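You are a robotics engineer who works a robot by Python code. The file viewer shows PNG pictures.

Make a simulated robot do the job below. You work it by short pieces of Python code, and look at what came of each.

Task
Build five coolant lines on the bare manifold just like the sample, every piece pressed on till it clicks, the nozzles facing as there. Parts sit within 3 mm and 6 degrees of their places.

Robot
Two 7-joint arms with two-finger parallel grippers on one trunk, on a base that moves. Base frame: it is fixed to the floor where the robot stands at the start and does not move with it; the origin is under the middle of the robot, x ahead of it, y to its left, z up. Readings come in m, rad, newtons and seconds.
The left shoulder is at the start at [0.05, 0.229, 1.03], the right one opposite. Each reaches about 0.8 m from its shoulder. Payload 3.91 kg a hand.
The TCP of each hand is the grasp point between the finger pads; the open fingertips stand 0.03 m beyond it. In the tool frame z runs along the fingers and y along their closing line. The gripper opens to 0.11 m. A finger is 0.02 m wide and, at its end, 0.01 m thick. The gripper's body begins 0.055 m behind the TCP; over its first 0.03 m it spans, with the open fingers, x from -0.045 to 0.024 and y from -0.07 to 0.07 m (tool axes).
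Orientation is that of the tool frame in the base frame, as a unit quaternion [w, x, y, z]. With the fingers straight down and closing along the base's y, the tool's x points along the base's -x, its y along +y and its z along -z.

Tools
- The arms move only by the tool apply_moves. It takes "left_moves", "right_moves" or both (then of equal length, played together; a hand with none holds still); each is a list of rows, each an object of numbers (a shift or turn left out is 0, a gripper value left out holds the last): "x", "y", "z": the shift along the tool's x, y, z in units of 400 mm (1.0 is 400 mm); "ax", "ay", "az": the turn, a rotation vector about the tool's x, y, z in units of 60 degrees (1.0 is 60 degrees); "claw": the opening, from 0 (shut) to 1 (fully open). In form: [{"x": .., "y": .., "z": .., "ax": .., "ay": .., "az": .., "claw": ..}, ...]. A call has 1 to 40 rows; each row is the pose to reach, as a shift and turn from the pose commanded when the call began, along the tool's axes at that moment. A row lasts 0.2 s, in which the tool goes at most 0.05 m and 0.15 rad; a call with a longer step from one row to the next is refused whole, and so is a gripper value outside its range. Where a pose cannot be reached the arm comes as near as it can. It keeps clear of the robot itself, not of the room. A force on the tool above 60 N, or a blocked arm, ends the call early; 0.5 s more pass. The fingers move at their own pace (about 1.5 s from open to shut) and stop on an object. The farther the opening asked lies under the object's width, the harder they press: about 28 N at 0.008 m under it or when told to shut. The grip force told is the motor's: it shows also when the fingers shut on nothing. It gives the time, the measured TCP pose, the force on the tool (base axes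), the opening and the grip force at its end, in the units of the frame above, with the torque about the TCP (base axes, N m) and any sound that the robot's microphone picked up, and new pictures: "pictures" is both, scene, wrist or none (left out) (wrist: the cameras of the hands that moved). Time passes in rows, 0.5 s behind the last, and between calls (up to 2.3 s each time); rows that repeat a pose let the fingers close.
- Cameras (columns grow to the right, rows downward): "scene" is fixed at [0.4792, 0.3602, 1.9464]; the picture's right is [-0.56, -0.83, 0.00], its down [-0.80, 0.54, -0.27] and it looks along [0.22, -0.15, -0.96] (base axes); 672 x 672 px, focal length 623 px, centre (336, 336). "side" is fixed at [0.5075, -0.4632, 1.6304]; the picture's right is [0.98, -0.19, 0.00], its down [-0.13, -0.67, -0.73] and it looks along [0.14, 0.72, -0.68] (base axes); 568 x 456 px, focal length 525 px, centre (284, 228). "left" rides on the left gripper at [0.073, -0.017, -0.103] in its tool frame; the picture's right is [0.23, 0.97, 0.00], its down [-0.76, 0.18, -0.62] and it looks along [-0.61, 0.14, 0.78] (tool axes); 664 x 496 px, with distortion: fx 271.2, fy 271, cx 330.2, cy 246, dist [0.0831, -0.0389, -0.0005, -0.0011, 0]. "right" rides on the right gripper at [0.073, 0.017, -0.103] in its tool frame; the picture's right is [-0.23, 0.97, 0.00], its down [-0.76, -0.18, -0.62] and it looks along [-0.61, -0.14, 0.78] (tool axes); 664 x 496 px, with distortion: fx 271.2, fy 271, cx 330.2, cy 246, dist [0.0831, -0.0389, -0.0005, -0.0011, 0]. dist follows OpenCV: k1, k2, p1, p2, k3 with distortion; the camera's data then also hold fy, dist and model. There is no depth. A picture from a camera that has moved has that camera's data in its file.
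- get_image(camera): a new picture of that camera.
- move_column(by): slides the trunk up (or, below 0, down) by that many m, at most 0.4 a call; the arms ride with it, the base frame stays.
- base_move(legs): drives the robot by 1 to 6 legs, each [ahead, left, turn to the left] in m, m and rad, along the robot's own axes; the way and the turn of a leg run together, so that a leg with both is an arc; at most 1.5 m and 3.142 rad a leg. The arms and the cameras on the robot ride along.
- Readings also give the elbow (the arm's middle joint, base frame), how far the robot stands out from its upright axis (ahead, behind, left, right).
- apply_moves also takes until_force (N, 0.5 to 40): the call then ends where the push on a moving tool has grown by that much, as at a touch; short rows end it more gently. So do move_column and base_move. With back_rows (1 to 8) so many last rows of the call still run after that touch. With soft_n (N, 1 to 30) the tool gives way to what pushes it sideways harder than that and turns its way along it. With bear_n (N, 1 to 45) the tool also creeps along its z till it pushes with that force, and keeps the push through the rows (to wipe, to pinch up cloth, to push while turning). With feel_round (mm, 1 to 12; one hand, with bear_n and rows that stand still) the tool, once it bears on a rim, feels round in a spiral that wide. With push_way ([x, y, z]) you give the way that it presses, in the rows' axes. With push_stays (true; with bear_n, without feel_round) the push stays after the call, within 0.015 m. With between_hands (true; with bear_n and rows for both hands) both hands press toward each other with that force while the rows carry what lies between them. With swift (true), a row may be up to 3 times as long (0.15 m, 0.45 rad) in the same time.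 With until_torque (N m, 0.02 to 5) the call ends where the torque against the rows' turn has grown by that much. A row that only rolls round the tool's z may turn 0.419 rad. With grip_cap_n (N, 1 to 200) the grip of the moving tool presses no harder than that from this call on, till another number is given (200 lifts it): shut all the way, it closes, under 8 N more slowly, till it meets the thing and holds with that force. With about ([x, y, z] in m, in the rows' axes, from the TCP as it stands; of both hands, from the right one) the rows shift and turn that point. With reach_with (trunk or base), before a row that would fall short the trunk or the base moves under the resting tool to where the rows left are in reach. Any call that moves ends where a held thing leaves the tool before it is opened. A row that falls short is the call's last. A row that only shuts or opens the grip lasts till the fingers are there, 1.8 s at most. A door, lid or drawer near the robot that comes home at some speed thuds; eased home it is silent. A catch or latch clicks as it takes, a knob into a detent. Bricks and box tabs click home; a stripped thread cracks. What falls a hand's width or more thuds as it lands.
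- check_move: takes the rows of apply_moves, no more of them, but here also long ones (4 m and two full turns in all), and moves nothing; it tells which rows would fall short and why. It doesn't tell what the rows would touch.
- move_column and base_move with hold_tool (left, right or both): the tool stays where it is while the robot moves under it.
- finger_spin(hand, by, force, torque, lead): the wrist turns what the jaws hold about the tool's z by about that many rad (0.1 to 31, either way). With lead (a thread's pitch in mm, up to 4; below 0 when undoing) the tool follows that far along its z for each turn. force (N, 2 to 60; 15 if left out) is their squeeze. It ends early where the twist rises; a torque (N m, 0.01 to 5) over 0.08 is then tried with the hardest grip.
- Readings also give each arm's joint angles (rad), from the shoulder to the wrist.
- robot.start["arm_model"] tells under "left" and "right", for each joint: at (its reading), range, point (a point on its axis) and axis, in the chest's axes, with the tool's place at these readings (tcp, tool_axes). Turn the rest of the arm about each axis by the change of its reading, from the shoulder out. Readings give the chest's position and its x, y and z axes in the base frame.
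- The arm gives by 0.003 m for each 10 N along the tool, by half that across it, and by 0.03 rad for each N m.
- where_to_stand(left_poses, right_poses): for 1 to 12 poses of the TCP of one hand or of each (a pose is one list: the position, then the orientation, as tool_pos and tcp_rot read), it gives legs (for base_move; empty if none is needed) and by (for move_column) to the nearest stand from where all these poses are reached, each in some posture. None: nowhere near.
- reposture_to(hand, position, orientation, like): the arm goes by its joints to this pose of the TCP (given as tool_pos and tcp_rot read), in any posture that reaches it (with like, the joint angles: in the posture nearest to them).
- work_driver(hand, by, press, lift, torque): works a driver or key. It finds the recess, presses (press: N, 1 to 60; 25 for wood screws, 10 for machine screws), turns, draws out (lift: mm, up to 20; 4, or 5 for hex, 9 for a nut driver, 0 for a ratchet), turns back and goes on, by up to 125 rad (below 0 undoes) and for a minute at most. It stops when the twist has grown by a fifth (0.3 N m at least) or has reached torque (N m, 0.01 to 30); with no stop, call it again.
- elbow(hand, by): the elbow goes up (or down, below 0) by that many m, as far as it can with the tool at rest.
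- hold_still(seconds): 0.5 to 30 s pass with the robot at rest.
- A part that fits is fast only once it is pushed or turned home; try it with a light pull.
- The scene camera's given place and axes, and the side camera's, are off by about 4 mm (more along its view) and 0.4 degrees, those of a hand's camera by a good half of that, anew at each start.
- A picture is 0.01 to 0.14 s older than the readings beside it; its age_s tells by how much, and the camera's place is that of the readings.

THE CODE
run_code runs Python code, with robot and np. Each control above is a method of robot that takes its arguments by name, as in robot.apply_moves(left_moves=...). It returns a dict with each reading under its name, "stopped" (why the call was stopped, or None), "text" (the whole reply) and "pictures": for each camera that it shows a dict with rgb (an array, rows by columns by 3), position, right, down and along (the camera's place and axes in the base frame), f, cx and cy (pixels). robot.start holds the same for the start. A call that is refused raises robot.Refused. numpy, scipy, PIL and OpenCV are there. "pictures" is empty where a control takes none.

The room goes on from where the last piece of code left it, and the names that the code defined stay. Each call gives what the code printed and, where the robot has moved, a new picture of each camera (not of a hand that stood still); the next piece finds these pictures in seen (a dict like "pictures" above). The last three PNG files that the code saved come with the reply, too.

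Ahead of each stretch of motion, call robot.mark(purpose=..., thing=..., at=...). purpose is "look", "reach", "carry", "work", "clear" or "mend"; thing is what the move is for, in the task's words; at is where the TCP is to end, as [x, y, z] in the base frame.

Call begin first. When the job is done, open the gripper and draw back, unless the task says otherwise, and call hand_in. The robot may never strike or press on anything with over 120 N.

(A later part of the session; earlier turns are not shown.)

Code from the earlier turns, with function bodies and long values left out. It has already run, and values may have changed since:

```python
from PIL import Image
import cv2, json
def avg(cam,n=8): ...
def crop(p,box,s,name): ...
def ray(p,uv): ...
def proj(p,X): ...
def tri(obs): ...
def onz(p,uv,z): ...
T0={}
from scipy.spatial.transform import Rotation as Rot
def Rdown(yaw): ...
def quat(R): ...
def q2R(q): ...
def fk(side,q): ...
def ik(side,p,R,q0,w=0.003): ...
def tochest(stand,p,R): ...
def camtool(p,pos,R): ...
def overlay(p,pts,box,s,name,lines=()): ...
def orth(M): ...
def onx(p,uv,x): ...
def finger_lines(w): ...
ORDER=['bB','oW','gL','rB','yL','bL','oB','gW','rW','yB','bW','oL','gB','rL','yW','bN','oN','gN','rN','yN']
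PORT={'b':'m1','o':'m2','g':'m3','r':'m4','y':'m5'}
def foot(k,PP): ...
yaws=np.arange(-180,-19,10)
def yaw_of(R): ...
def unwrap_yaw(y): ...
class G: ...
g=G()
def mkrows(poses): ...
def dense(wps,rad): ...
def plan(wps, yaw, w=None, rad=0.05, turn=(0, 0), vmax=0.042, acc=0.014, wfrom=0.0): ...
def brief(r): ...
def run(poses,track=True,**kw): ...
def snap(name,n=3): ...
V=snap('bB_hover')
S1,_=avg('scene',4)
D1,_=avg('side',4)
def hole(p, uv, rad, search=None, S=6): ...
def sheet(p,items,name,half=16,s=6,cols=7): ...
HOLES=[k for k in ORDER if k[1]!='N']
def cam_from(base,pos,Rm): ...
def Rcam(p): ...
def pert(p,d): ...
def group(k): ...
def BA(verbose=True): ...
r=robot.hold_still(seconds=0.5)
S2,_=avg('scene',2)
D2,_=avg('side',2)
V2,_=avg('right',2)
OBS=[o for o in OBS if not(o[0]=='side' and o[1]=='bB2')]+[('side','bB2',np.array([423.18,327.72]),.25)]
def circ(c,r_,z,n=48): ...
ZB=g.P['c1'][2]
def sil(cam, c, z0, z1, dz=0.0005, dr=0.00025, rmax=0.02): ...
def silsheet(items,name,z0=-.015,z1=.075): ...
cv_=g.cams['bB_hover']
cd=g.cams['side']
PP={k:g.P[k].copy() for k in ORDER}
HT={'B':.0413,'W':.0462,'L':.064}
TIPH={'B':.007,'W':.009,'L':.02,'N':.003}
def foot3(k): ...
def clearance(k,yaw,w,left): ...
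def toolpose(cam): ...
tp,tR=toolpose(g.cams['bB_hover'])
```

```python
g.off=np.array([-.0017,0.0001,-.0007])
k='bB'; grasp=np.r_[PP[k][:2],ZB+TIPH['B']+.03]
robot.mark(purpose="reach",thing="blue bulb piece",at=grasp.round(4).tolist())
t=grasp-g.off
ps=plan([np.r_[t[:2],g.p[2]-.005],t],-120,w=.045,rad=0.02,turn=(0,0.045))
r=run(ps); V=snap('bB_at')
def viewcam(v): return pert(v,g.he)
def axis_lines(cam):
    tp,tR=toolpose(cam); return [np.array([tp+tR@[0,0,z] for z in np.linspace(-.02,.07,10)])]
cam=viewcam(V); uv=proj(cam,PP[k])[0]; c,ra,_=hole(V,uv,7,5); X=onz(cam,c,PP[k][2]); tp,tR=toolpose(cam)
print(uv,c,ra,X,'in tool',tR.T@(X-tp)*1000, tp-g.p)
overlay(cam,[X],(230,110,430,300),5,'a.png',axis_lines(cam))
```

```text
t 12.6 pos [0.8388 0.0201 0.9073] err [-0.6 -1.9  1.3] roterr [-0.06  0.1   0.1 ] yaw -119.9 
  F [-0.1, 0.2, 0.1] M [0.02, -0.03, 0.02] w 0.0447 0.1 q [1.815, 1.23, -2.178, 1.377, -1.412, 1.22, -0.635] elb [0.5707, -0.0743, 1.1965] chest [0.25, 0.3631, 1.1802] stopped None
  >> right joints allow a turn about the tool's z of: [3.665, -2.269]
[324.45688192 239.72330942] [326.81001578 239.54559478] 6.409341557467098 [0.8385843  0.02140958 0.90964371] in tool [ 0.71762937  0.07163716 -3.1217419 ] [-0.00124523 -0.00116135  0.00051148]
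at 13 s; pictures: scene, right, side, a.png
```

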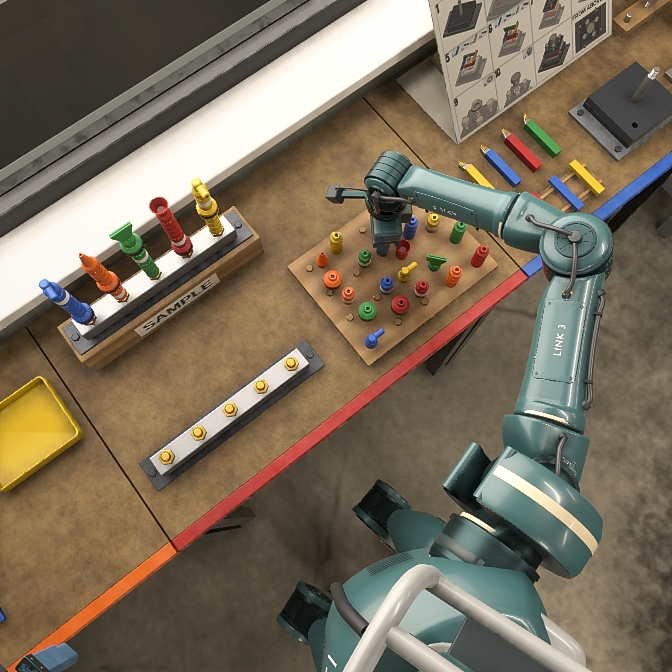

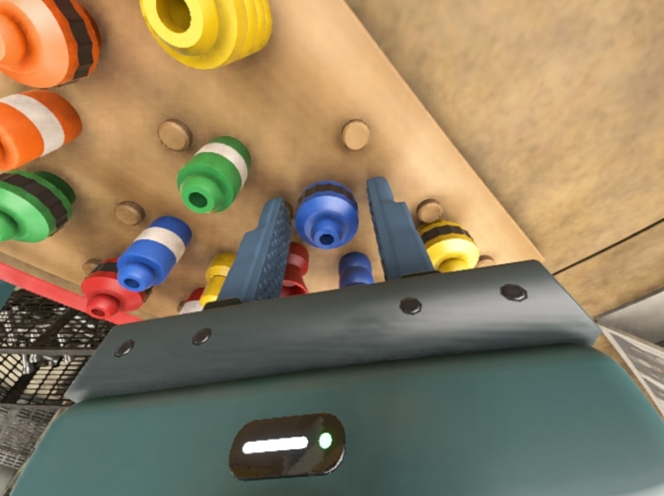

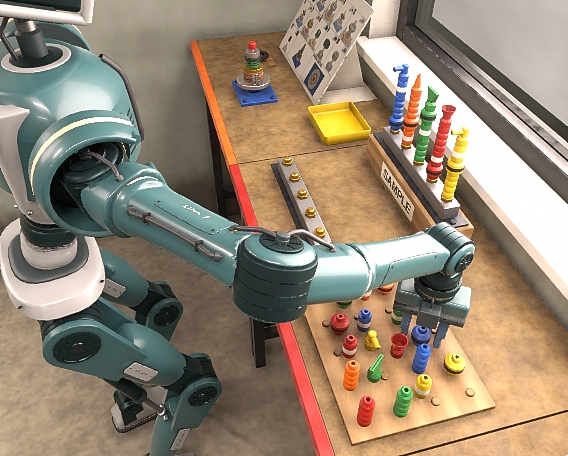

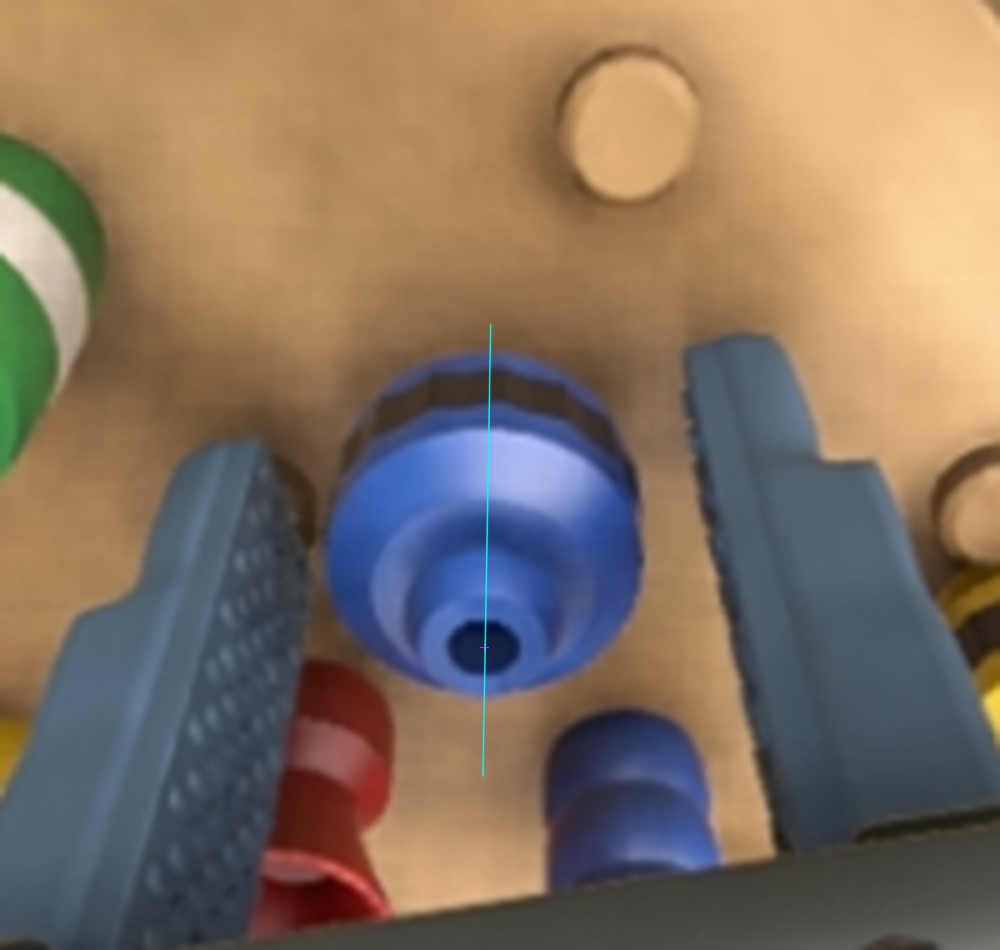

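```python
def occluded(cam,X,w):
    # crude: behind the gripper body or a finger
    tp,tR=toolpose(cam); o=g.CT['position']; x=tR.T@(X-tp)
    for t in np.linspace(.05,1,60):
        q=o+(x-o)*t
        if -.075<q[2]<-.053 and q[0]<.028: return True
        if -.06<q[2]<.033 and abs(q[0])<.014 and w/2-.003<abs(q[1])<w/2+.018: return True
    return False
def autoobs(V,names,tol=4,add=True,show='b.png',skip=()):
    cam=viewcam(V); it=[]
    for k in names:
        X=g.P[k]; d=(X-cam['position'])@cam['along']
        if d<.03 or k in skip: continue
        uv=proj(cam,X)[0]; dv=X-cam['position']; cs=-dv[2]/np.linalg.norm(dv)
        if not(14<uv[0]<650 and 14<uv[1]<400) or occluded(cam,X,V['w']) or cs<.45: continue
        e=proj(cam,circ(X,.0032,X[2],12)); ra=np.sqrt(cv2.contourArea(e.astype(np.float32))/np.pi)
        h=hole(V,uv,ra,tol)
        if h is None: continue
        c,r2,con=h; ok=abs(r2/ra-1)<.2 and np.linalg.norm(c-uv)<tol and con>25
        print('  ',k,(c-uv).round(1),'r',round(ra,1),round(r2,1),int(con),'' if ok else 'REJ')
        it.append((k+('' if ok else ' X'),c))
        if ok and add: OBS.append((V['name'],k,c,.35))
    if it and show: sheet(V,it,show,half=16,s=5,cols=8)
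onboard=[k for k in HOLES if k!='bB']
autoobs(V,onboard+['bB2']); s=BA()
tp,tR=toolpose(g.cams['bB_at']); g.off=tp-g.p; ZB=g.P['c1'][2]
g.hold=dict(k='bB',top=tp[2]-g.P['bB2'][2],bot=tp[2]-ZB); print(g.hold,g.off, tR.T@(g.P['bB2']-tp))
robot.mark(purpose="reach",thing="blue bulb piece",at=tp.round(4).tolist())
r=run([(g.p,g.R,0.0)]); V=snap('bB_shut')
m=g.P['m1']; hov=np.r_[m[:2],m[2]+.045+g.hold['bot']]
robot.mark(purpose="carry",thing="blue bulb piece to the first manifold stud",at=(hov-(0,0,.054)).round(4).tolist())
ps=plan([np.r_[g.p[:2],1.03],np.r_[(hov-g.off)[:2],1.03],hov-g.off],-86,rad=[(.06,.12),(.10,.03)],turn=(.06,.03))
print(len(ps)); r=run(ps); V=snap('m1_hover')
cam=viewcam(V); overlay(cam,[g.P['m%d'%i] for i in range(1,6)],(230,60,430,310),4.5,'a.png',axis_lines(cam))
```

```text
gW [ 3.2 -0.3] r 7.6 8.4 102 
   bW [ 2.8 -0.5] r 5.4 5.9 85 
   bB2 [ 2.3 -0.2] r 6.0 6.4 107 
rms 0.41 he [ 1.36 -0.02 -1.38] [ 0.01  0.09 -0.25] fing [-0.08  0.9   0.15] cam in tool [  74.58   18.75 -103.5 ]
  start [-0.25  0.15 -0.25] [ 0.   -0.03 -0.01]
  bB_hover [ 0.2  -0.15  0.36] [-0.    0.02  0.02]
  bB_at [-0.44 -0.04 -0.13] [ 0.   -0.02 -0.  ]
{'k': 'bB', 'top': np.float64(-0.0024012401373497694), 'bot': np.float64(0.03896320028727274)} [-0.00141344 -0.00087809  0.00074698] [ 2.91721408e-04 -9.20040488e-05 -2.40168261e-03]
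t 13.6 pos [0.8389 0.0201 0.9071] err [-0.5 -1.9  1.1] roterr [-0.06  0.1   0.1 ] yaw -119.9 
  F [-0.6, 0.4, 0.3] M [0.0, -0.01, -0.01] w 0.0306 27.9 q [1.813, 1.23, -2.178, 1.375, -1.412, 1.218, -0.635] elb [0.5698, -0.0707, 1.1948] chest [0.25, 0.3631, 1.1801] stopped None
  >> right joints allow a turn about the tool's z of: [3.665, -2.269]
18
t 17.6 pos [0.7086 0.5467 0.9921] err [ 0.2  0.4 -1.1] roterr [-0.08  0.08 -0.27] yaw -86.3 
  F [-0.4, 0.2, 0.6] M [0.04, -0.04, -0.01] w 0.0306 28.0 q [1.775, 0.07, -1.862, 1.278, -1.29, 1.372, -0.168] elb [0.6596, 0.255, 1.2383] chest [0.2501, 0.3631, 1.1798] stopped None
  >> right joints allow a turn about the tool's z of: [3.316, -2.793]
at 18 s; pictures: scene, right, side, b.png, a.png
```

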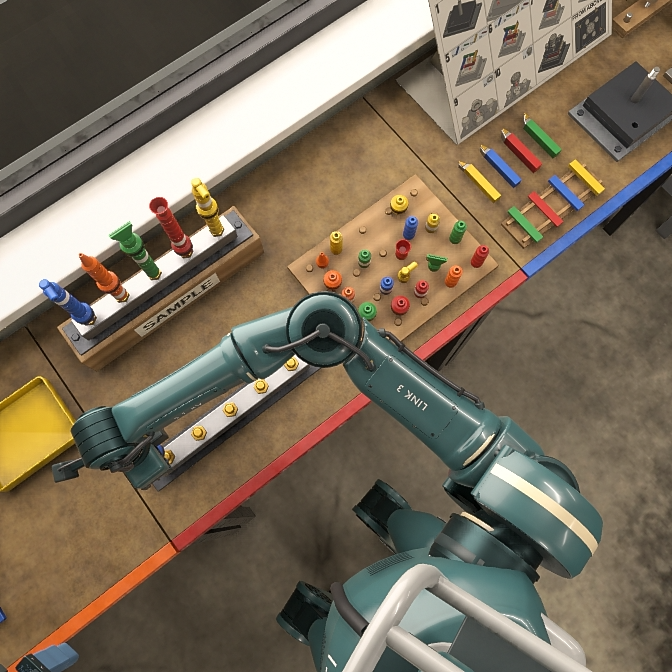

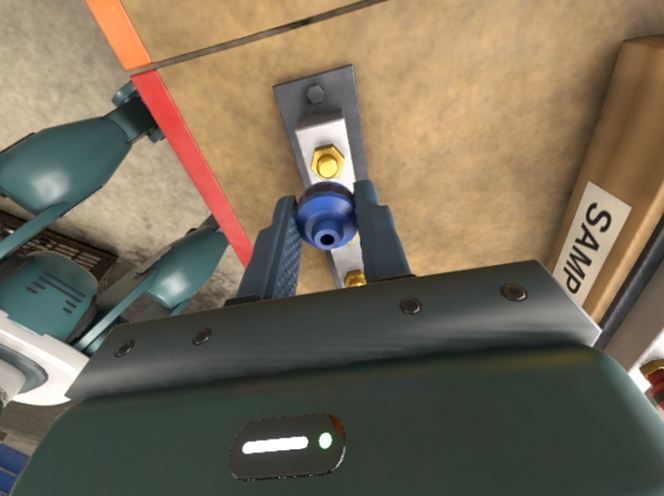

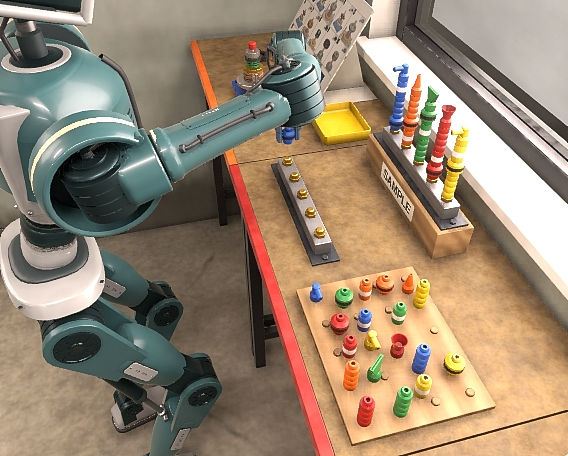

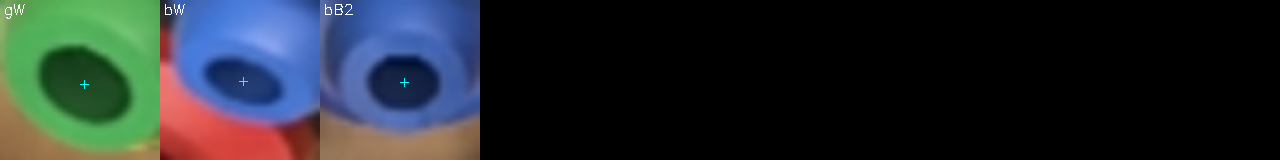

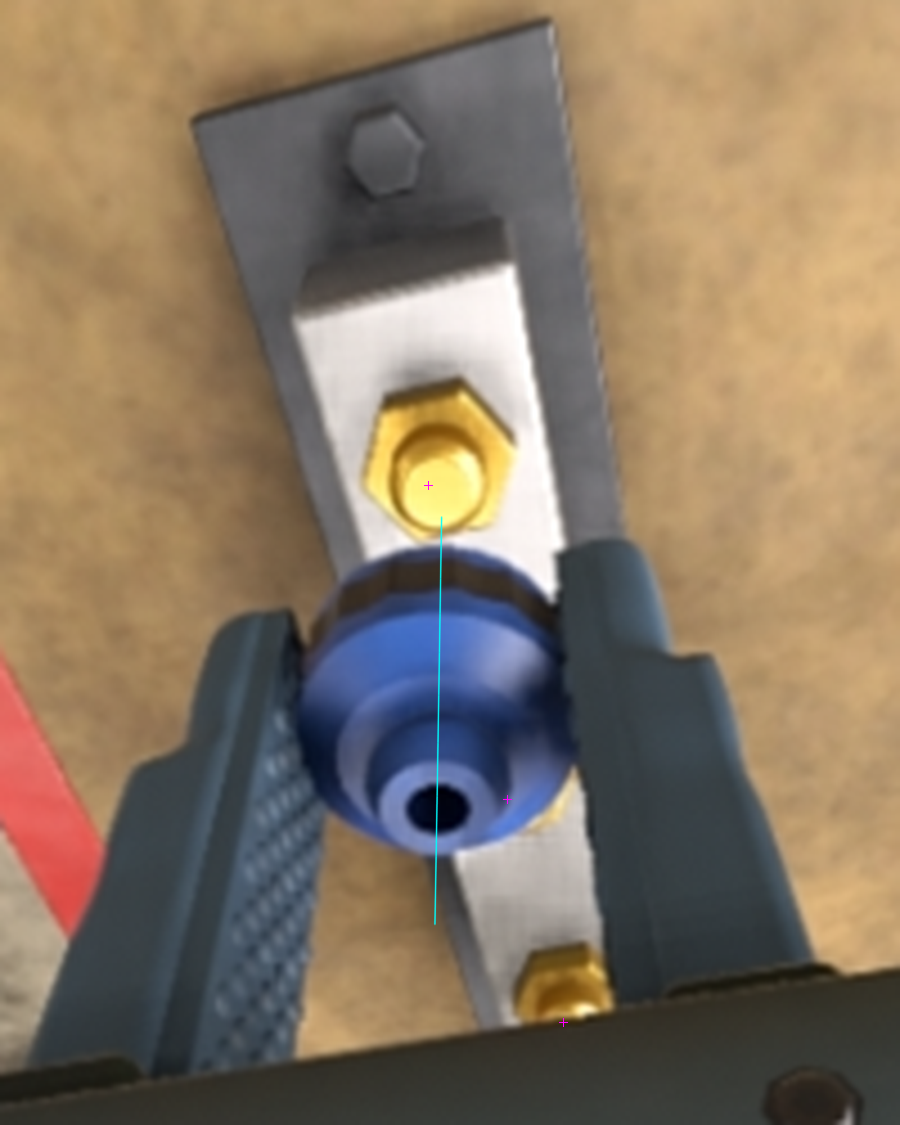

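```python
def rect(cam,c,z,half=.02,res=.0001,yaw=0):
    # top view of the plane z: picture up = +x turned by yaw, picture left = +y
    n=int(round(2*half/res)); a=(np.arange(n)+.5)*res-half
    ex=np.array([np.cos(np.radians(yaw)),np.sin(np.radians(yaw)),0]); ey=np.array([-ex[1],ex[0],0])
    X=np.r_[c[:2],z][None,None]-a[:,None,None]*ex-a[None,:,None]*ey
    uv=proj(cam,X.reshape(-1,3)).reshape(n,n,2).astype(np.float32)-.5
    return cv2.remap(cam['rgb'],uv[...,0],uv[...,1],cv2.INTER_CUBIC)
def rings(im,rs,res=.0001):
    im=im.copy(); n=im.shape[0]
    for r_ in rs: cv2.circle(im,((n-1)*8,(n-1)*8),int(r_/res*16),(0,255,255),1,cv2.LINE_AA,4)
    cv2.drawMarker(im,(n//2,n//2),(255,0,255),cv2.MARKER_CROSS,11,1); return im
for k,hv,sc,stv in [('mc3',(296,319),(193,871),(1044,132)),('mc4',(513,264),(120,771),(1015,243)),('mp3',(194,122),(169,967),(1094,75)),('mp4',(550,21),(53,802),(1044,251))]:
    a=np.array(hv)/4.5+(230,60); b=np.array(sc)/6+(130,330); c=np.array(stv)/5+(245,85)
    OBS+= [('m1_hover',k,a,.5),('scene',k,b,.4),('start',k,c,.6)]
    T0[k]=onz(g.cams['scene'],b,g.P[k[:2]+'1'][2])
OBS.append(('m1_hover','m1',np.array([440,489])/4.5+(230,60),.5))
s=BA()
for k in ['m1','m2','m3','m4','m5','mc1','mc2','mc3','mc4','mp1','mp2','mp3','mp4','c1']: print(k,(g.P[k]*1000).round(1))
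print('centre by corners',np.mean([g.P['mc%d'%i] for i in range(1,5)],0),np.mean([g.P['mp%d'%i] for i in range(1,5)],0))
cam=g.cams['m1_hover']; m=g.P['m1']
Image.fromarray(np.concatenate([rings(rect(cam,m,m[2]-dz,yaw=4),rs) for dz,rs in[(0,[.005,.007]),(.005,[.007]),(.0095,[.007,.0125])]],1)).save('a.png')
```

```text
rms 0.43 he [ 1.59 -0.41 -0.99] [-0.1  -0.01 -0.17] fing [-0.12  0.75 -0.01] cam in tool [  74.5    18.92 -103.08]
  start [-0.25  0.16 -0.01] [-0.01 -0.03  0.02]
  bB_hover [ 0.33 -0.06  0.31] [-0.    0.02  0.03]
  bB_at [-0.33  0.08 -0.18] [-0.   -0.02 -0.  ]
  m1_hover [-0.31 -0.08 -0.05] [ 0.01 -0.02 -0.02]
m1 [708.3 544.9 910.5]
m2 [712.6 481.4 910.5]
m3 [716.9 417.9 910.5]
m4 [721.2 354.5 910.5]
m5 [725.5 291.  910.5]
mc1 [709.8 264.7 894.4]
mc2 [744.8 266.8 894.4]
mc3 [689.  568.6 894.4]
mc4 [723.7 571.2 894.4]
mp1 [698.7 239.  864.9]
mp2 [757.7 242.8 864.9]
mp3 [675.3 592.5 864.9]
mp4 [733.8 596.9 864.9]
c1 [ 911.8 -115.1  867.9]
centre by corners [0.71684508 0.41781216 0.89437696] [0.71637104 0.41778253 0.86485431]
at 18 s; pictures: a.png
```

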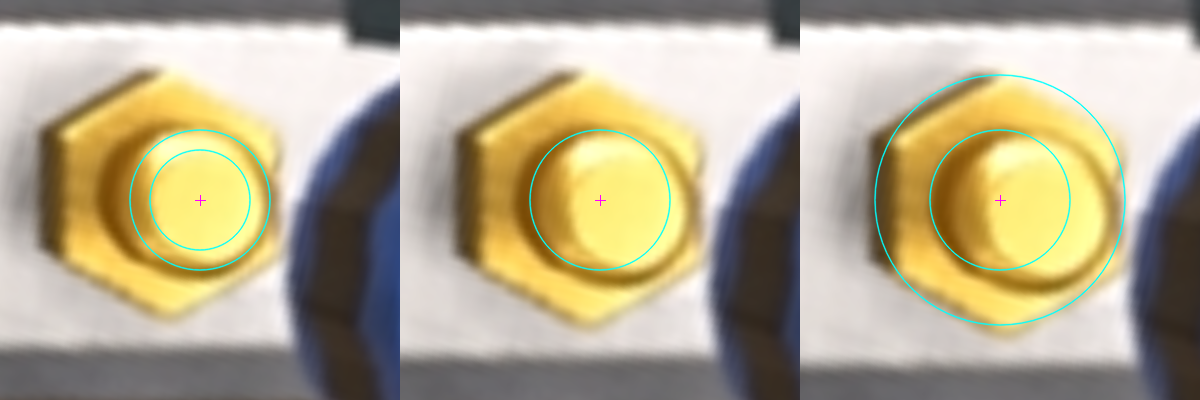

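```python
def inhand(V,top):
    # bore of the held piece in the tool frame, given its depth along the tool's z
    ct=dict(g.CT); ct['rgb']=V['rgb']; X=np.array([0,0,top]); uv=proj(ct,X)[0]
    e=proj(ct,circ(X,.0033,top,12)); ra=np.sqrt(cv2.contourArea(e.astype(np.float32))/np.pi)
    c,r2,con=hole(V,uv,ra,7); return onz(ct,c,top),c,r2/ra
VW={v['name']:v for v in g.views}
tpa,tRa=toolpose(g.cams['bB_at']); ZB=g.P['c1'][2]; g.hold=dict(k='bB',top=tpa[2]-g.P['bB2'][2],bot=tpa[2]-ZB); print(g.hold)
for n in('bB_at','bB_shut','m1_hover'): print(n,inhand(VW[n],g.hold['top']))
h,_,_=inhand(V,g.hold['top']); tp,tR=toolpose(g.cams['m1_hover']); g.off=tp-g.p
bot=tp+tR@np.r_[h[:2],g.hold['bot']]; tgt=g.P['m1']+(-.0003,-.0002,0); d=tgt-bot; print('to go',d*1000,'off',g.off*1000)
p0=g.p.copy(); pc=p0+d   # commanded pose at which the piece's bottom is level with the stud's top
robot.mark(purpose="work",thing="press the blue bulb piece on its stud",at=(pc+g.off-(0,0,.01)).round(4).tolist())
zs=[.036,.024,.014,.007,.003]
r=run([(pc+(0,0,z),g.R,None) for z in zs]); V=snap('m1_near')
zs=np.arange(.0015,-.0141,-.0015)
r=run([(pc+(0,0,z),g.R,None) for z in zs],until_force=8); V2=snap('m1_touch')
print('depth below stud top',(pc[2]-r['right_tool_pos'][2]+g.off[2])*1000, inhand(V2,g.hold['top']))
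a=np.concatenate([V['rgb'][110:300,240:420],V2['rgb'][110:300,240:420]],1); crop(a,(0,0,360,190),4,'a.png')
D,_=avg('side',2); crop(D,(255,110,335,200),8,'b.png')
```

```text
{'k': 'bB', 'top': np.float64(-0.0024358056530633387), 'bot': np.float64(0.038854429891916786)}
bB_at (array([ 2.87522185e-04, -4.49486993e-05, -2.43580565e-03]), array([326.80149573, 239.5525641 ]), np.float64(1.0489597361602876))
bB_shut (array([ 2.96004988e-05,  2.17837741e-04, -2.43580565e-03]), array([327.4781792 , 239.88060881]), np.float64(1.0564416324743857))
m1_hover (array([ 5.06429383e-05,  2.34429807e-04, -2.43580565e-03]), array([327.50232419, 239.83933123]), np.float64(1.0223994824339393))
to go [ -1.08532422  -1.56296467 -44.09512729] off [ 0.62044993 -0.0684815   0.253374  ]
t 18.9 pos [0.707  0.5435 0.9519] err [-0.3 -1.2 -0.2] roterr [-0.08  0.08 -0.27] yaw -86.3 
  F [-1.3, -0.1, -0.2] M [0.02, 0.01, 0.0] w 0.0306 28.5 q [1.712, 0.066, -1.901, 1.285, -1.339, 1.309, -0.154] elb [0.6628, 0.2579, 1.2163] chest [0.25, 0.3631, 1.1798] stopped None
  >> right joints allow a turn about the tool's z of: [3.491, -2.793]
t 21.1 pos [0.7079 0.5443 0.9463] err [ 0.6 -0.4 -5.8] roterr [ 0.25 -0.23 -0.27] yaw -86.3 
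  F [0.9, 0.5, 0.2] M [0.04, -0.01, 0.01] w 0.0306 27.7 q [1.716, 0.065, -1.927, 1.292, -1.332, 1.278, -0.15] elb [0.6612, 0.2561, 1.2171] chest [0.2501, 0.3633, 1.1799] stopped stopped in row 9 (right hand): the force on the tool changed by as much as was asked; the commanded pose now lies on the row's line, as far along as the tool got
  >> right joints allow a turn about the tool's z of: [3.491, -2.793]
  >> stopped in row 9 (right hand): the force on the tool changed by as much as was asked; the commanded pose now lies on the row's line, as far along as the tool got
depth below stud top 3.038762134752626 (array([ 4.55151549e-05,  2.20844740e-04, -2.43580565e-03]), array([327.47654335, 239.85303841]), np.float64(1.0271028316679869))
at 21 s; pictures: scene, right, side, a.png, b.png
```

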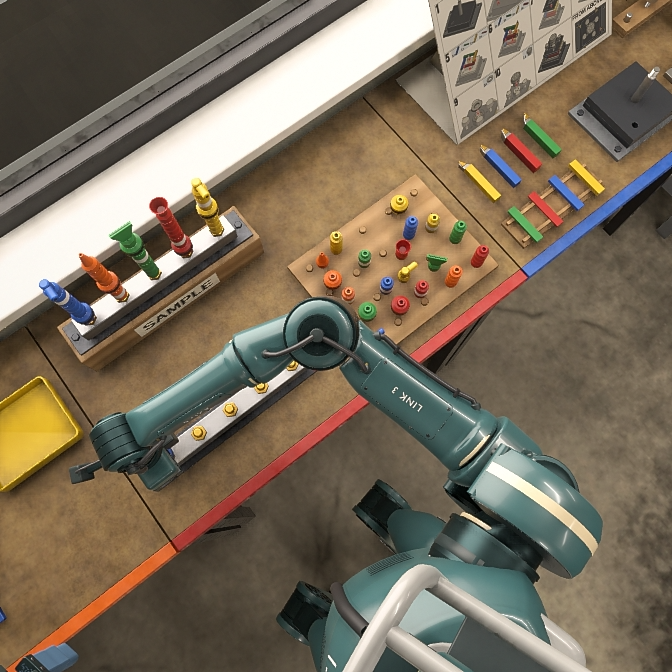

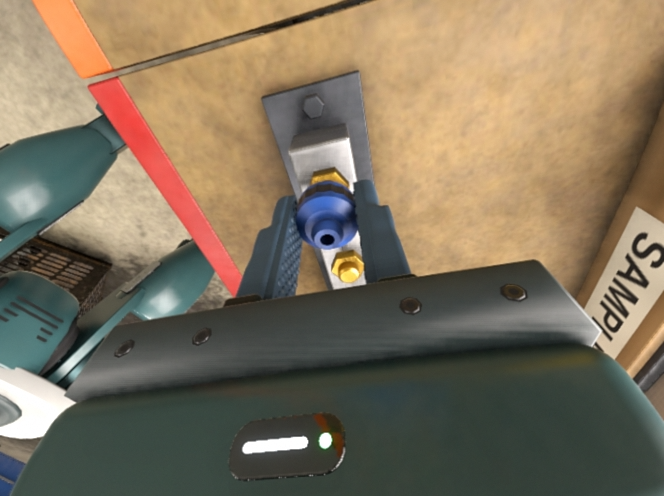

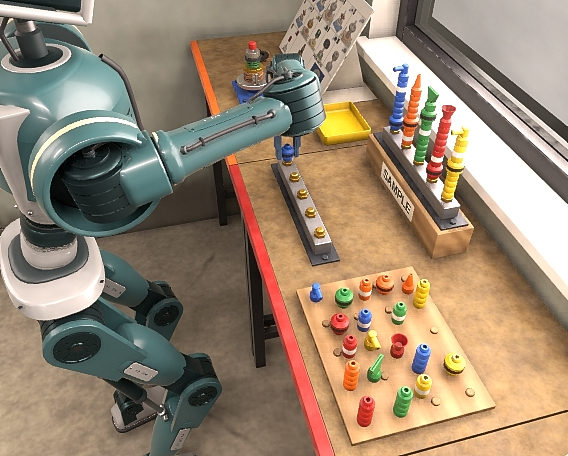

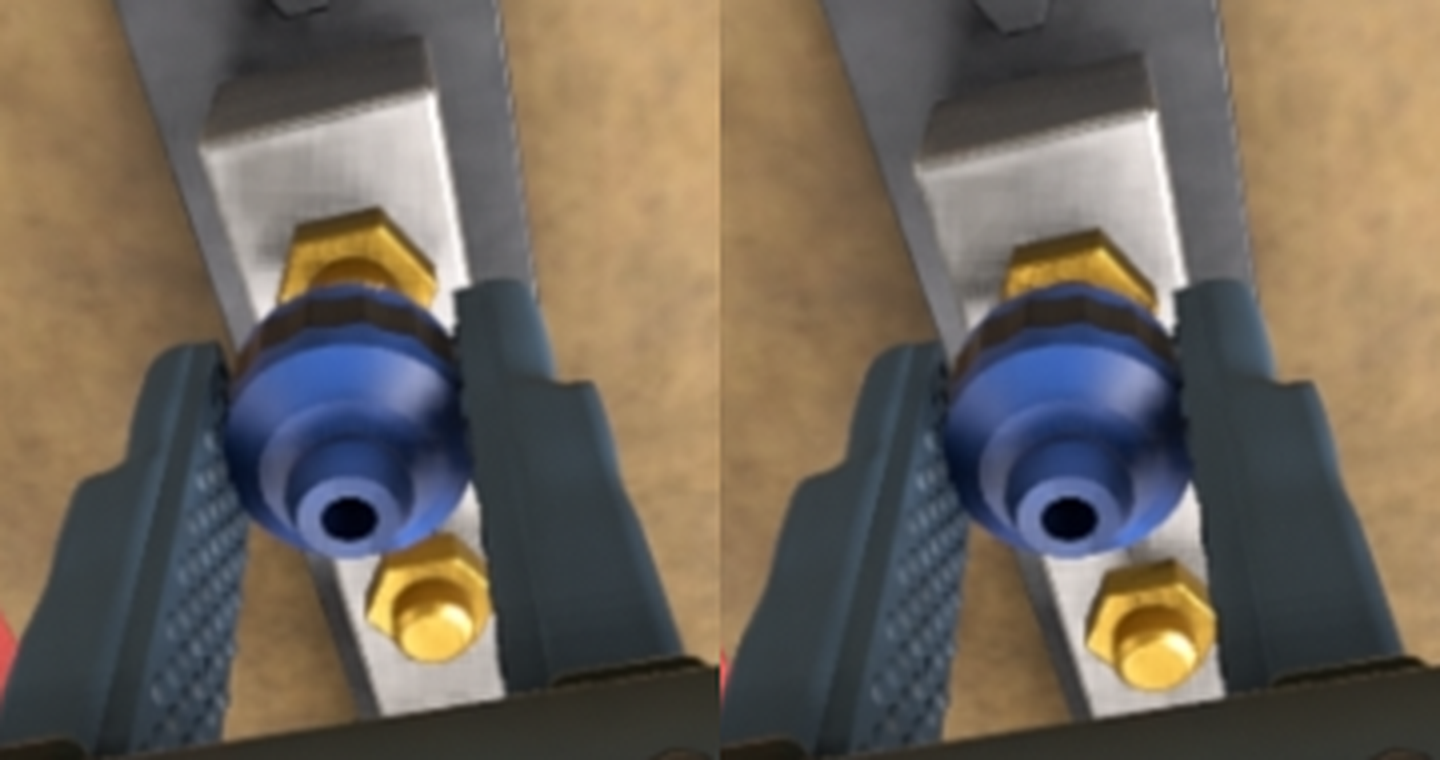

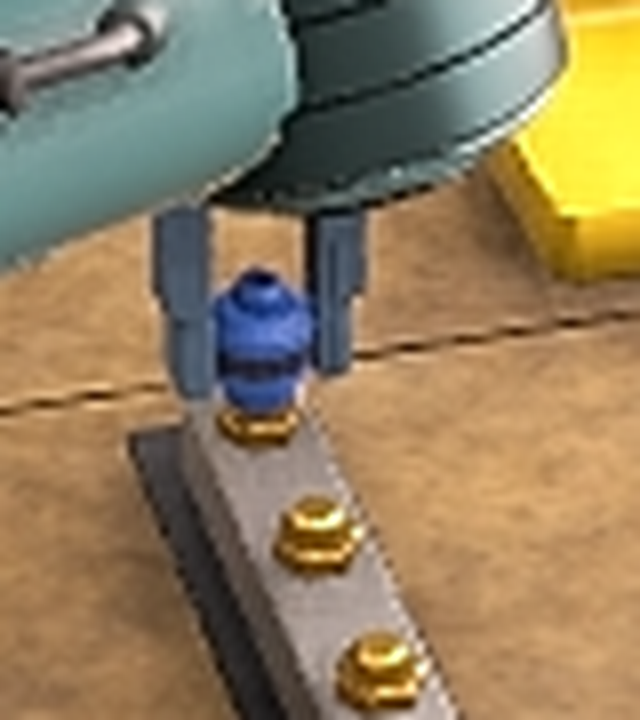

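```python
g.p=np.r_[pc[:2],r['right_tool_pos'][2]-g.off[2]]
r=run([(g.p,g.R,None)]*5,bear_n=20); V3=snap('m1_press')
print('depth below stud top',(pc[2]-r['right_tool_pos'][2]+g.off[2])*1000, inhand(V3,g.hold['top']))
D,_=avg('side',2); crop(D,(255,110,335,200),8,'b.png')
```

```text
t 22.3 pos [0.7081 0.5446 0.9408] err [ 0.8 -0.1 -5.2] roterr [ 0.17 -0.32 -0.27] yaw -86.3 
  F [2.8, 3.7, 18.3] M [-0.19, 0.13, 0.01] w 0.0306 27.9 q [1.7, 0.056, -1.932, 1.272, -1.339, 1.274, -0.157] elb [0.6613, 0.2601, 1.2118] chest [0.2479, 0.3619, 1.1793] stopped None
  >> right joints allow a turn about the tool's z of: [3.491, -2.793]
  >> heard: snap
depth below stud top 8.538762134752687 (array([ 7.52255225e-05,  2.11178946e-04, -2.43580565e-03]), array([327.44162427, 239.80739881]), np.float64(1.0309868958308173))
at 22 s; pictures: scene, right, side, b.png
```

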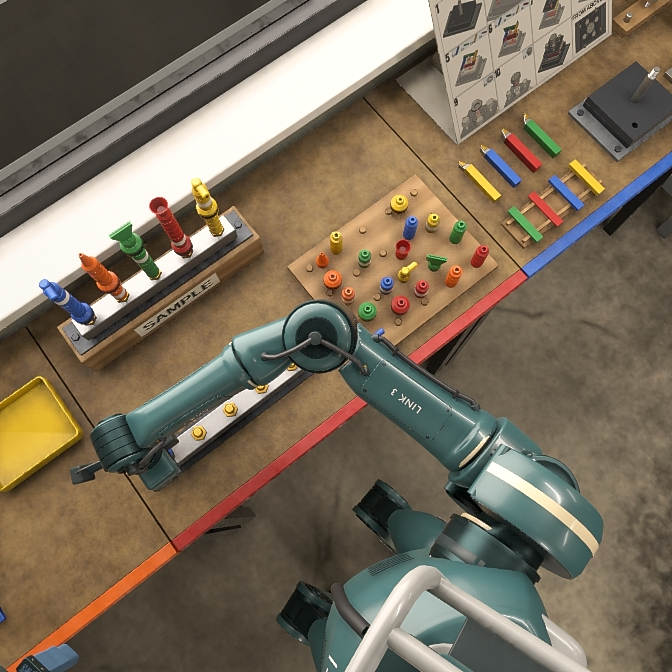

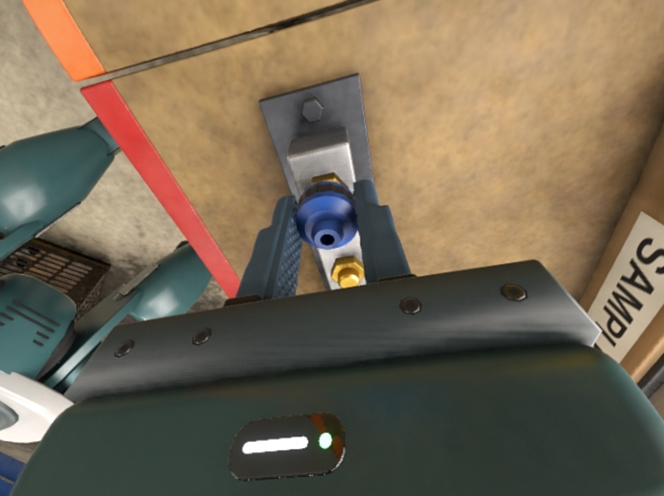

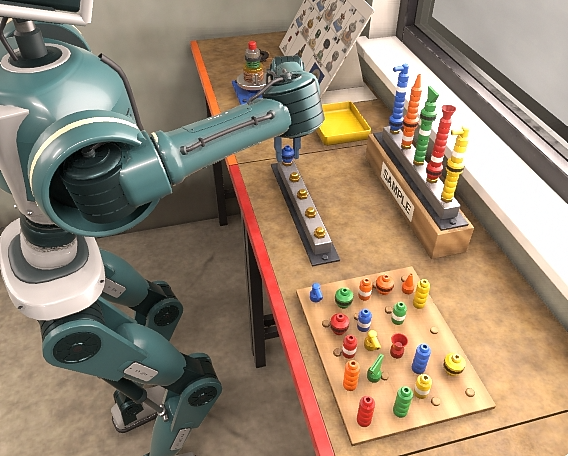

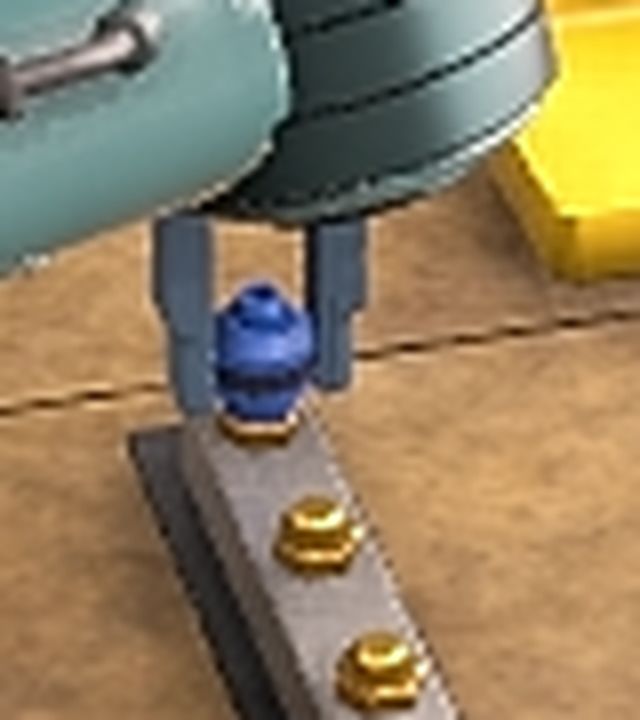

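```python
g.p=np.r_[pc[:2],r['right_tool_pos'][2]-g.off[2]]; zseat=r['right_tool_pos'][2]
robot.mark(purpose="work",thing="light pull on the blue bulb piece",at=(g.p+g.off+(0,0,.002)).round(4).tolist())
r=run([(g.p+(0,0,.002),g.R,None)]*2)
print(r['right_tool_pos'][2]-zseat)
```

```text
t 22.8 pos [0.7081 0.5446 0.9408] err [ 0.8 -0.1 -1.7] roterr [ 0.17 -0.32 -0.27] yaw -86.3 
  F [2.2, 2.4, 17.3] M [-0.11, 0.07, 0.02] w 0.0306 28.0 q [1.702, 0.056, -1.932, 1.274, -1.339, 1.274, -0.155] elb [0.6613, 0.2601, 1.2118] chest [0.2482, 0.362, 1.179] stopped None
  >> right joints allow a turn about the tool's z of: [3.491, -2.793]
0.0
at 23 s; pictures: scene, side
```

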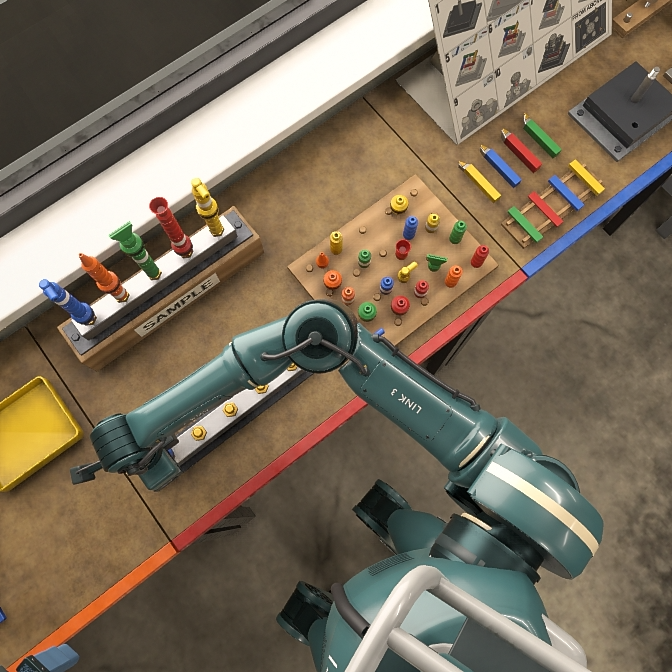

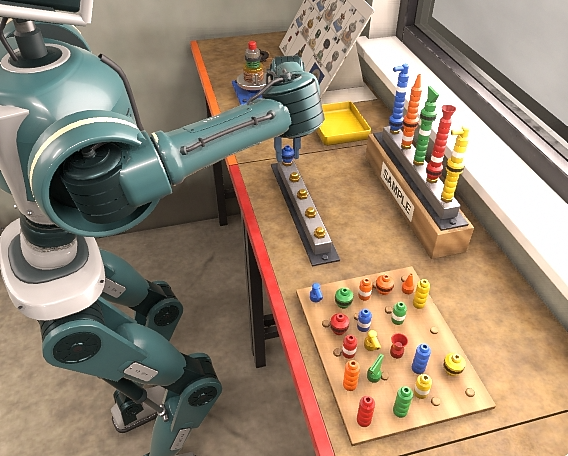

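```python
print(r['text'])
r=run([(g.p+(0,0,z),g.R,None) for z in(.003,.006,.006,.006)])
print(r['right_tool_pos'][2]-zseat)
```

```text
clock: 22.8
left_tool_pos: [0.4944, 0.6986, 1.3274]
left_tcp_rot: [0.001, -0.159, 0.987, 0.001]
left_wrist_force: [0.5, 0.3, -0.3]
left_moment: [0.06, -0.01, 0.02]
left_grip_width: 0.1101
left_grip_force: 0.1
left_joint angles: [-0.161, 2.484, 0.764, 1.644, 2.543, -1.817, 0.654]
left_elbow: [0.224, 0.7849, 1.4292]
right_tool_pos: [0.7081, 0.5446, 0.9408]
right_tcp_rot: [0.001, 0.684, 0.73, 0.003]
right_wrist_force: [2.2, 2.4, 17.3]
right_moment: [-0.11, 0.07, 0.02]
right_grip_width: 0.0306
right_grip_force: 28.0
right_joint angles: [1.702, 0.056, -1.932, 1.274, -1.339, 1.274, -0.155]
right_elbow: [0.6613, 0.2601, 1.2118]
right joints allow a turn about the tool's z of: [3.491, -2.793]
trunk travel left (down, up): [-0.4, 0.103]
robot x, y, heading: [0.248, 0.3592, 0.321]
stands out: [0.552, 0.295, 0.483, 0.295]
chest position: [0.2482, 0.362, 1.179]
chest axes: [[0.9495, 0.3139, 0.001], [-0.3139, 0.9495, -0.0001], [-0.0009, -0.0002, 1.0]]
t 23.7 pos [0.7082 0.5446 0.9408] err [ 0.9 -0.1 -7.7] roterr [ 0.17 -0.32 -0.27] yaw -86.3 
  F [2.0, 3.9, 2.9] M [0.01, -0.05, -0.03] w 0.0306 28.0 q [1.703, 0.058, -1.93, 1.281, -1.339, 1.272, -0.152] elb [0.6628, 0.2595, 1.2142] chest [0.2498, 0.364, 1.1796] stopped None
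  >> right joints allow a turn about the tool's z of: [3.491, -2.793]
0.0
at 24 s; pictures: scene, side
```

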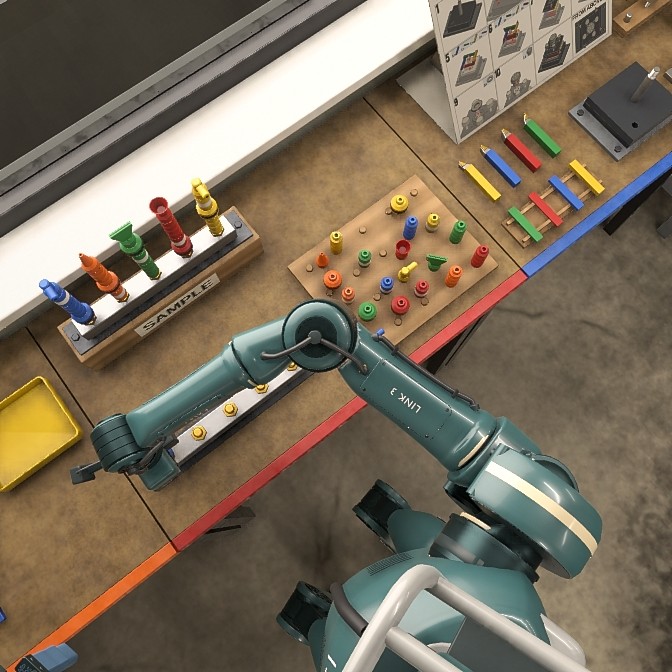

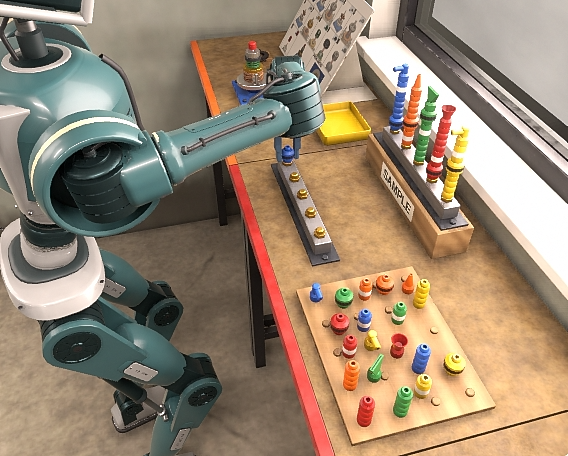

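```python
r=run([(g.p+(0,0,z),g.R,None) for z in(.0035,.0035,.0035)])
print(r['right_tool_pos'][2]-zseat); V4=snap('m1_pull'); print(inhand(V4,g.hold['top']))
for v in g.views: print(v['name'],((toolpose(viewcam(v))[0]-v['tp'])*1000).round(2),((toolpose(viewcam(v))[0]-v['cmd_p'])*1000).round(2),np.degrees(Rot.from_matrix(toolpose(viewcam(v))[1]@v['cmd_R'].T).as_rotvec()).round(2))
```

```text
t 24.4 pos [0.7082 0.5446 0.9408] err [  0.9  -0.1 -11.2] roterr [ 0.33 -0.15 -0.19] yaw -86.2 
  F [1.7, 7.7, -4.2] M [-0.07, -0.09, -0.08] w 0.0306 27.7 q [1.703, 0.059, -1.93, 1.283, -1.339, 1.272, -0.152] elb [0.6638, 0.2589, 1.2128] chest [0.2501, 0.3643, 1.1796] stopped None
  >> right joints allow a turn about the tool's z of: [3.491, -2.793]
0.0
(array([ 8.10602444e-05,  1.94202013e-04, -2.43580565e-03]), array([327.40332002, 239.80419994]), np.float64(1.0295035427693422))
start [-0.91  0.81  0.11] [-0.91  0.81  0.11] [-0.03 -0.05 -0.09]
bB_hover [ 0.06 -0.51 -0.37] [-1.54 -0.21 -0.67] [ 0.02  0.07 -0.13]
bB_at [-0.49  0.65 -0.73] [-1.1  -1.23  0.56] [-0.09  0.05  0.03]
bB_shut [-0.54  0.64 -0.75] [-1.05 -1.24  0.34] [-0.08  0.03  0.05]
m1_hover [ 0.71 -0.67  1.36] [ 0.96 -0.24  0.28] [-0.07  0.09 -0.13]
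m1_near [0.61 1.08 1.05] [ 0.34 -0.12  0.87] [-0.17 -0.02 -0.21]
m1_touch [0.36 0.61 1.32] [ 1.    0.2  -4.46] [ 0.29 -0.17 -0.22]
m1_press [-0.37  0.4  -0.21] [ 0.46  0.3  -5.46] [ 0.08 -0.26 -0.14]
m1_pull [-0.48  0.4  -0.17] [  0.45   0.29 -11.42] [ 0.13 -0.18 -0.11]
at 24 s; pictures: scene, side
```

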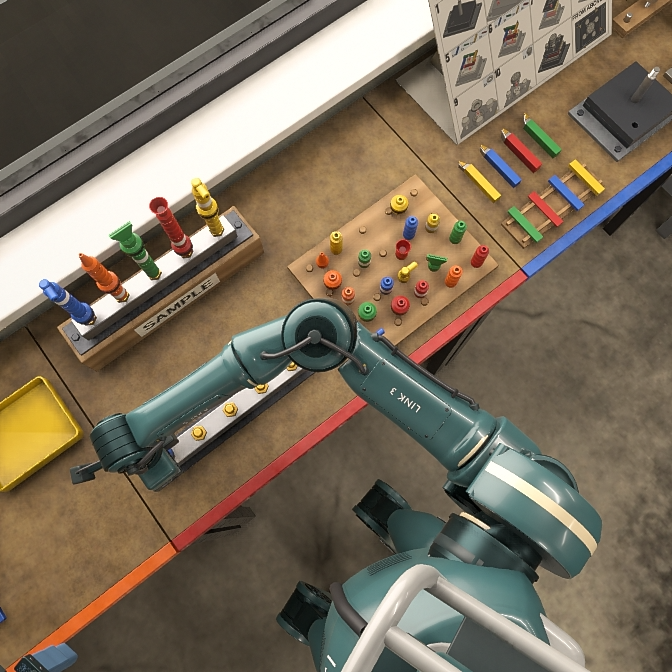

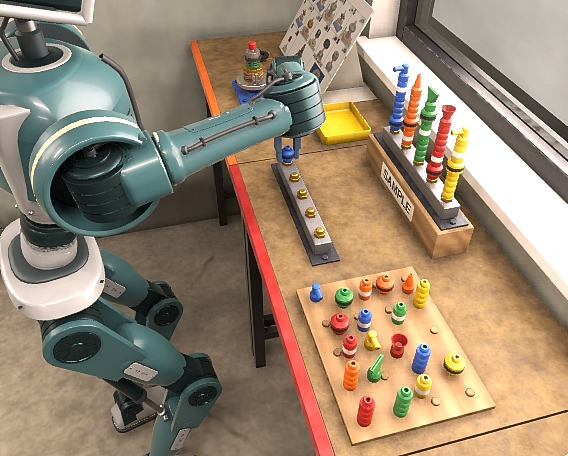

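```python
g.p=np.r_[g.p[:2],r['right_tool_pos'][2]+.0018-.0003]
g.off=np.array([.0004,0,.0003])
PY={'oW':-165,'gL':-115,'rB':-136,'yL':-86,'bL':-80,'oB':-155,'gW':-95,'rW':-160,'yB':-100,'bW':-92,'oL':-163,'gB':-163,'rL':-100,'yW':-100}
OPEN={'B':.045,'W':.035,'L':.035,'N':.035}
OFFB=np.array([-.0012,-.0006,0.0]); OFFM=np.array([.0005,-.0001,.0004])   # true minus commanded, board and manifold
g.height={c:g.P[m][2] for c,m in PORT.items()}; g.n=0
def vname(s): g.n+=1; return '%s_%d'%(s,g.n)
def safe_z():   # TCP height at which empty fingertips clear everything on the manifold
    return max(max(g.height.values())+.018,.955)+.03
def find_bore(V,cam,X,tol=7):
    uv=proj(cam,X)[0]; e=proj(cam,circ(X,.0033,X[2],12)); ra=np.sqrt(cv2.contourArea(e.astype(np.float32))/np.pi)
    c,r2,con=hole(V,uv,ra,tol); return onz(cam,c,X[2]),c,r2/ra,con
def leave_and_reach(k,wrel,yaw=None,xy=None,zh=.975):
    yaw=PY[k] if yaw is None else yaw; xy=PP[k][:2] if xy is None else xy
    robot.mark(purpose="clear",thing="the piece just pressed on",at=(g.p+g.off).round(4).tolist())
    run([(g.p,g.R,wrel)])
    hov=np.r_[xy,zh]-OFFB; zs=max(safe_z(),g.p[2]+.045)
    robot.mark(purpose="reach",thing=NAME(k),at=[float(xy[0]),float(xy[1]),round(ZB+TIPH[k[1]]+.03,4)])
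    up=zs+.012-g.p[2]
    ps=plan([np.r_[g.p[:2],zs+.012],np.r_[hov[:2],max(zs-.02,zh+.03)],hov],yaw,w=OPEN[k[1]],rad=[(.022,.05),(.08,.03)],turn=(up-.015,.02),wfrom=up)
    r=run(ps); return snap(vname(k+'_hover'))
def NAME(k): return {'b':'blue','o':'orange','g':'green','r':'red','y':'yellow'}[k[0]]+' '+{'B':'bulb piece','W':'white-banded piece','L':'long piece','N':'nozzle'}[k[1]]
def measure_pick(k,V,show=None):
    cam=viewcam(V); X,c,rr,con=find_bore(V,cam,PP[k]); tp,tR=toolpose(cam)
    print(k,'seen - known (mm)',((X-PP[k])*1000).round(1),'size',round(rr,2),'contrast',int(con),'in tool',(tR.T@(X-tp)*1000).round(1),'off',((tp-g.p)*1000).round(1))
    ok=np.linalg.norm(X-PP[k])<.0025 and abs(rr-1)<.2 and con>25
    if show: overlay(cam,[X],(230,100,430,310),3,show,axis_lines(cam))
    return X,tp,ok
V=leave_and_reach('oW',.044)
X,tp,ok=measure_pick('oW',V,'a.png')
```

```text
t 25.9 pos [0.7081 0.5446 0.9408] err [ 0.8 -0.1 -1.5] roterr [ 0.17 -0.16 -0.19] yaw -86.2 
  F [-0.5, 0.1, 0.2] M [-0.01, -0.01, 0.01] w 0.0445 0.0 q [1.702, 0.056, -1.93, 1.278, -1.339, 1.274, -0.154] elb [0.6613, 0.26, 1.2122] chest [0.2497, 0.3636, 1.1797] stopped None
  >> right joints allow a turn about the tool's z of: [3.491, -2.793]
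t 29.2 pos [0.7753 0.1378 0.9751] err [-0.  -1.   0.1] roterr [ 0.11  0.01 -0.3 ] yaw -165.3 
  F [0.2, 0.0, 0.4] M [0.01, 0.01, 0.01] w 0.0344 0.1 q [1.995, 1.227, -2.135, 1.819, -1.471, 1.381, 0.606] elb [0.568, -0.0717, 1.2191] chest [0.2498, 0.3638, 1.1797] stopped None
  >> right joints allow a turn about the tool's z of: [2.443, -3.491]
oW seen - known (mm) [0.  0.1 0. ] size 1.05 contrast 91 in tool [ 0.8  0.3 61.4] off [-2.  -0.6  1. ]
at 29 s; pictures: scene, right, side, a.png
```

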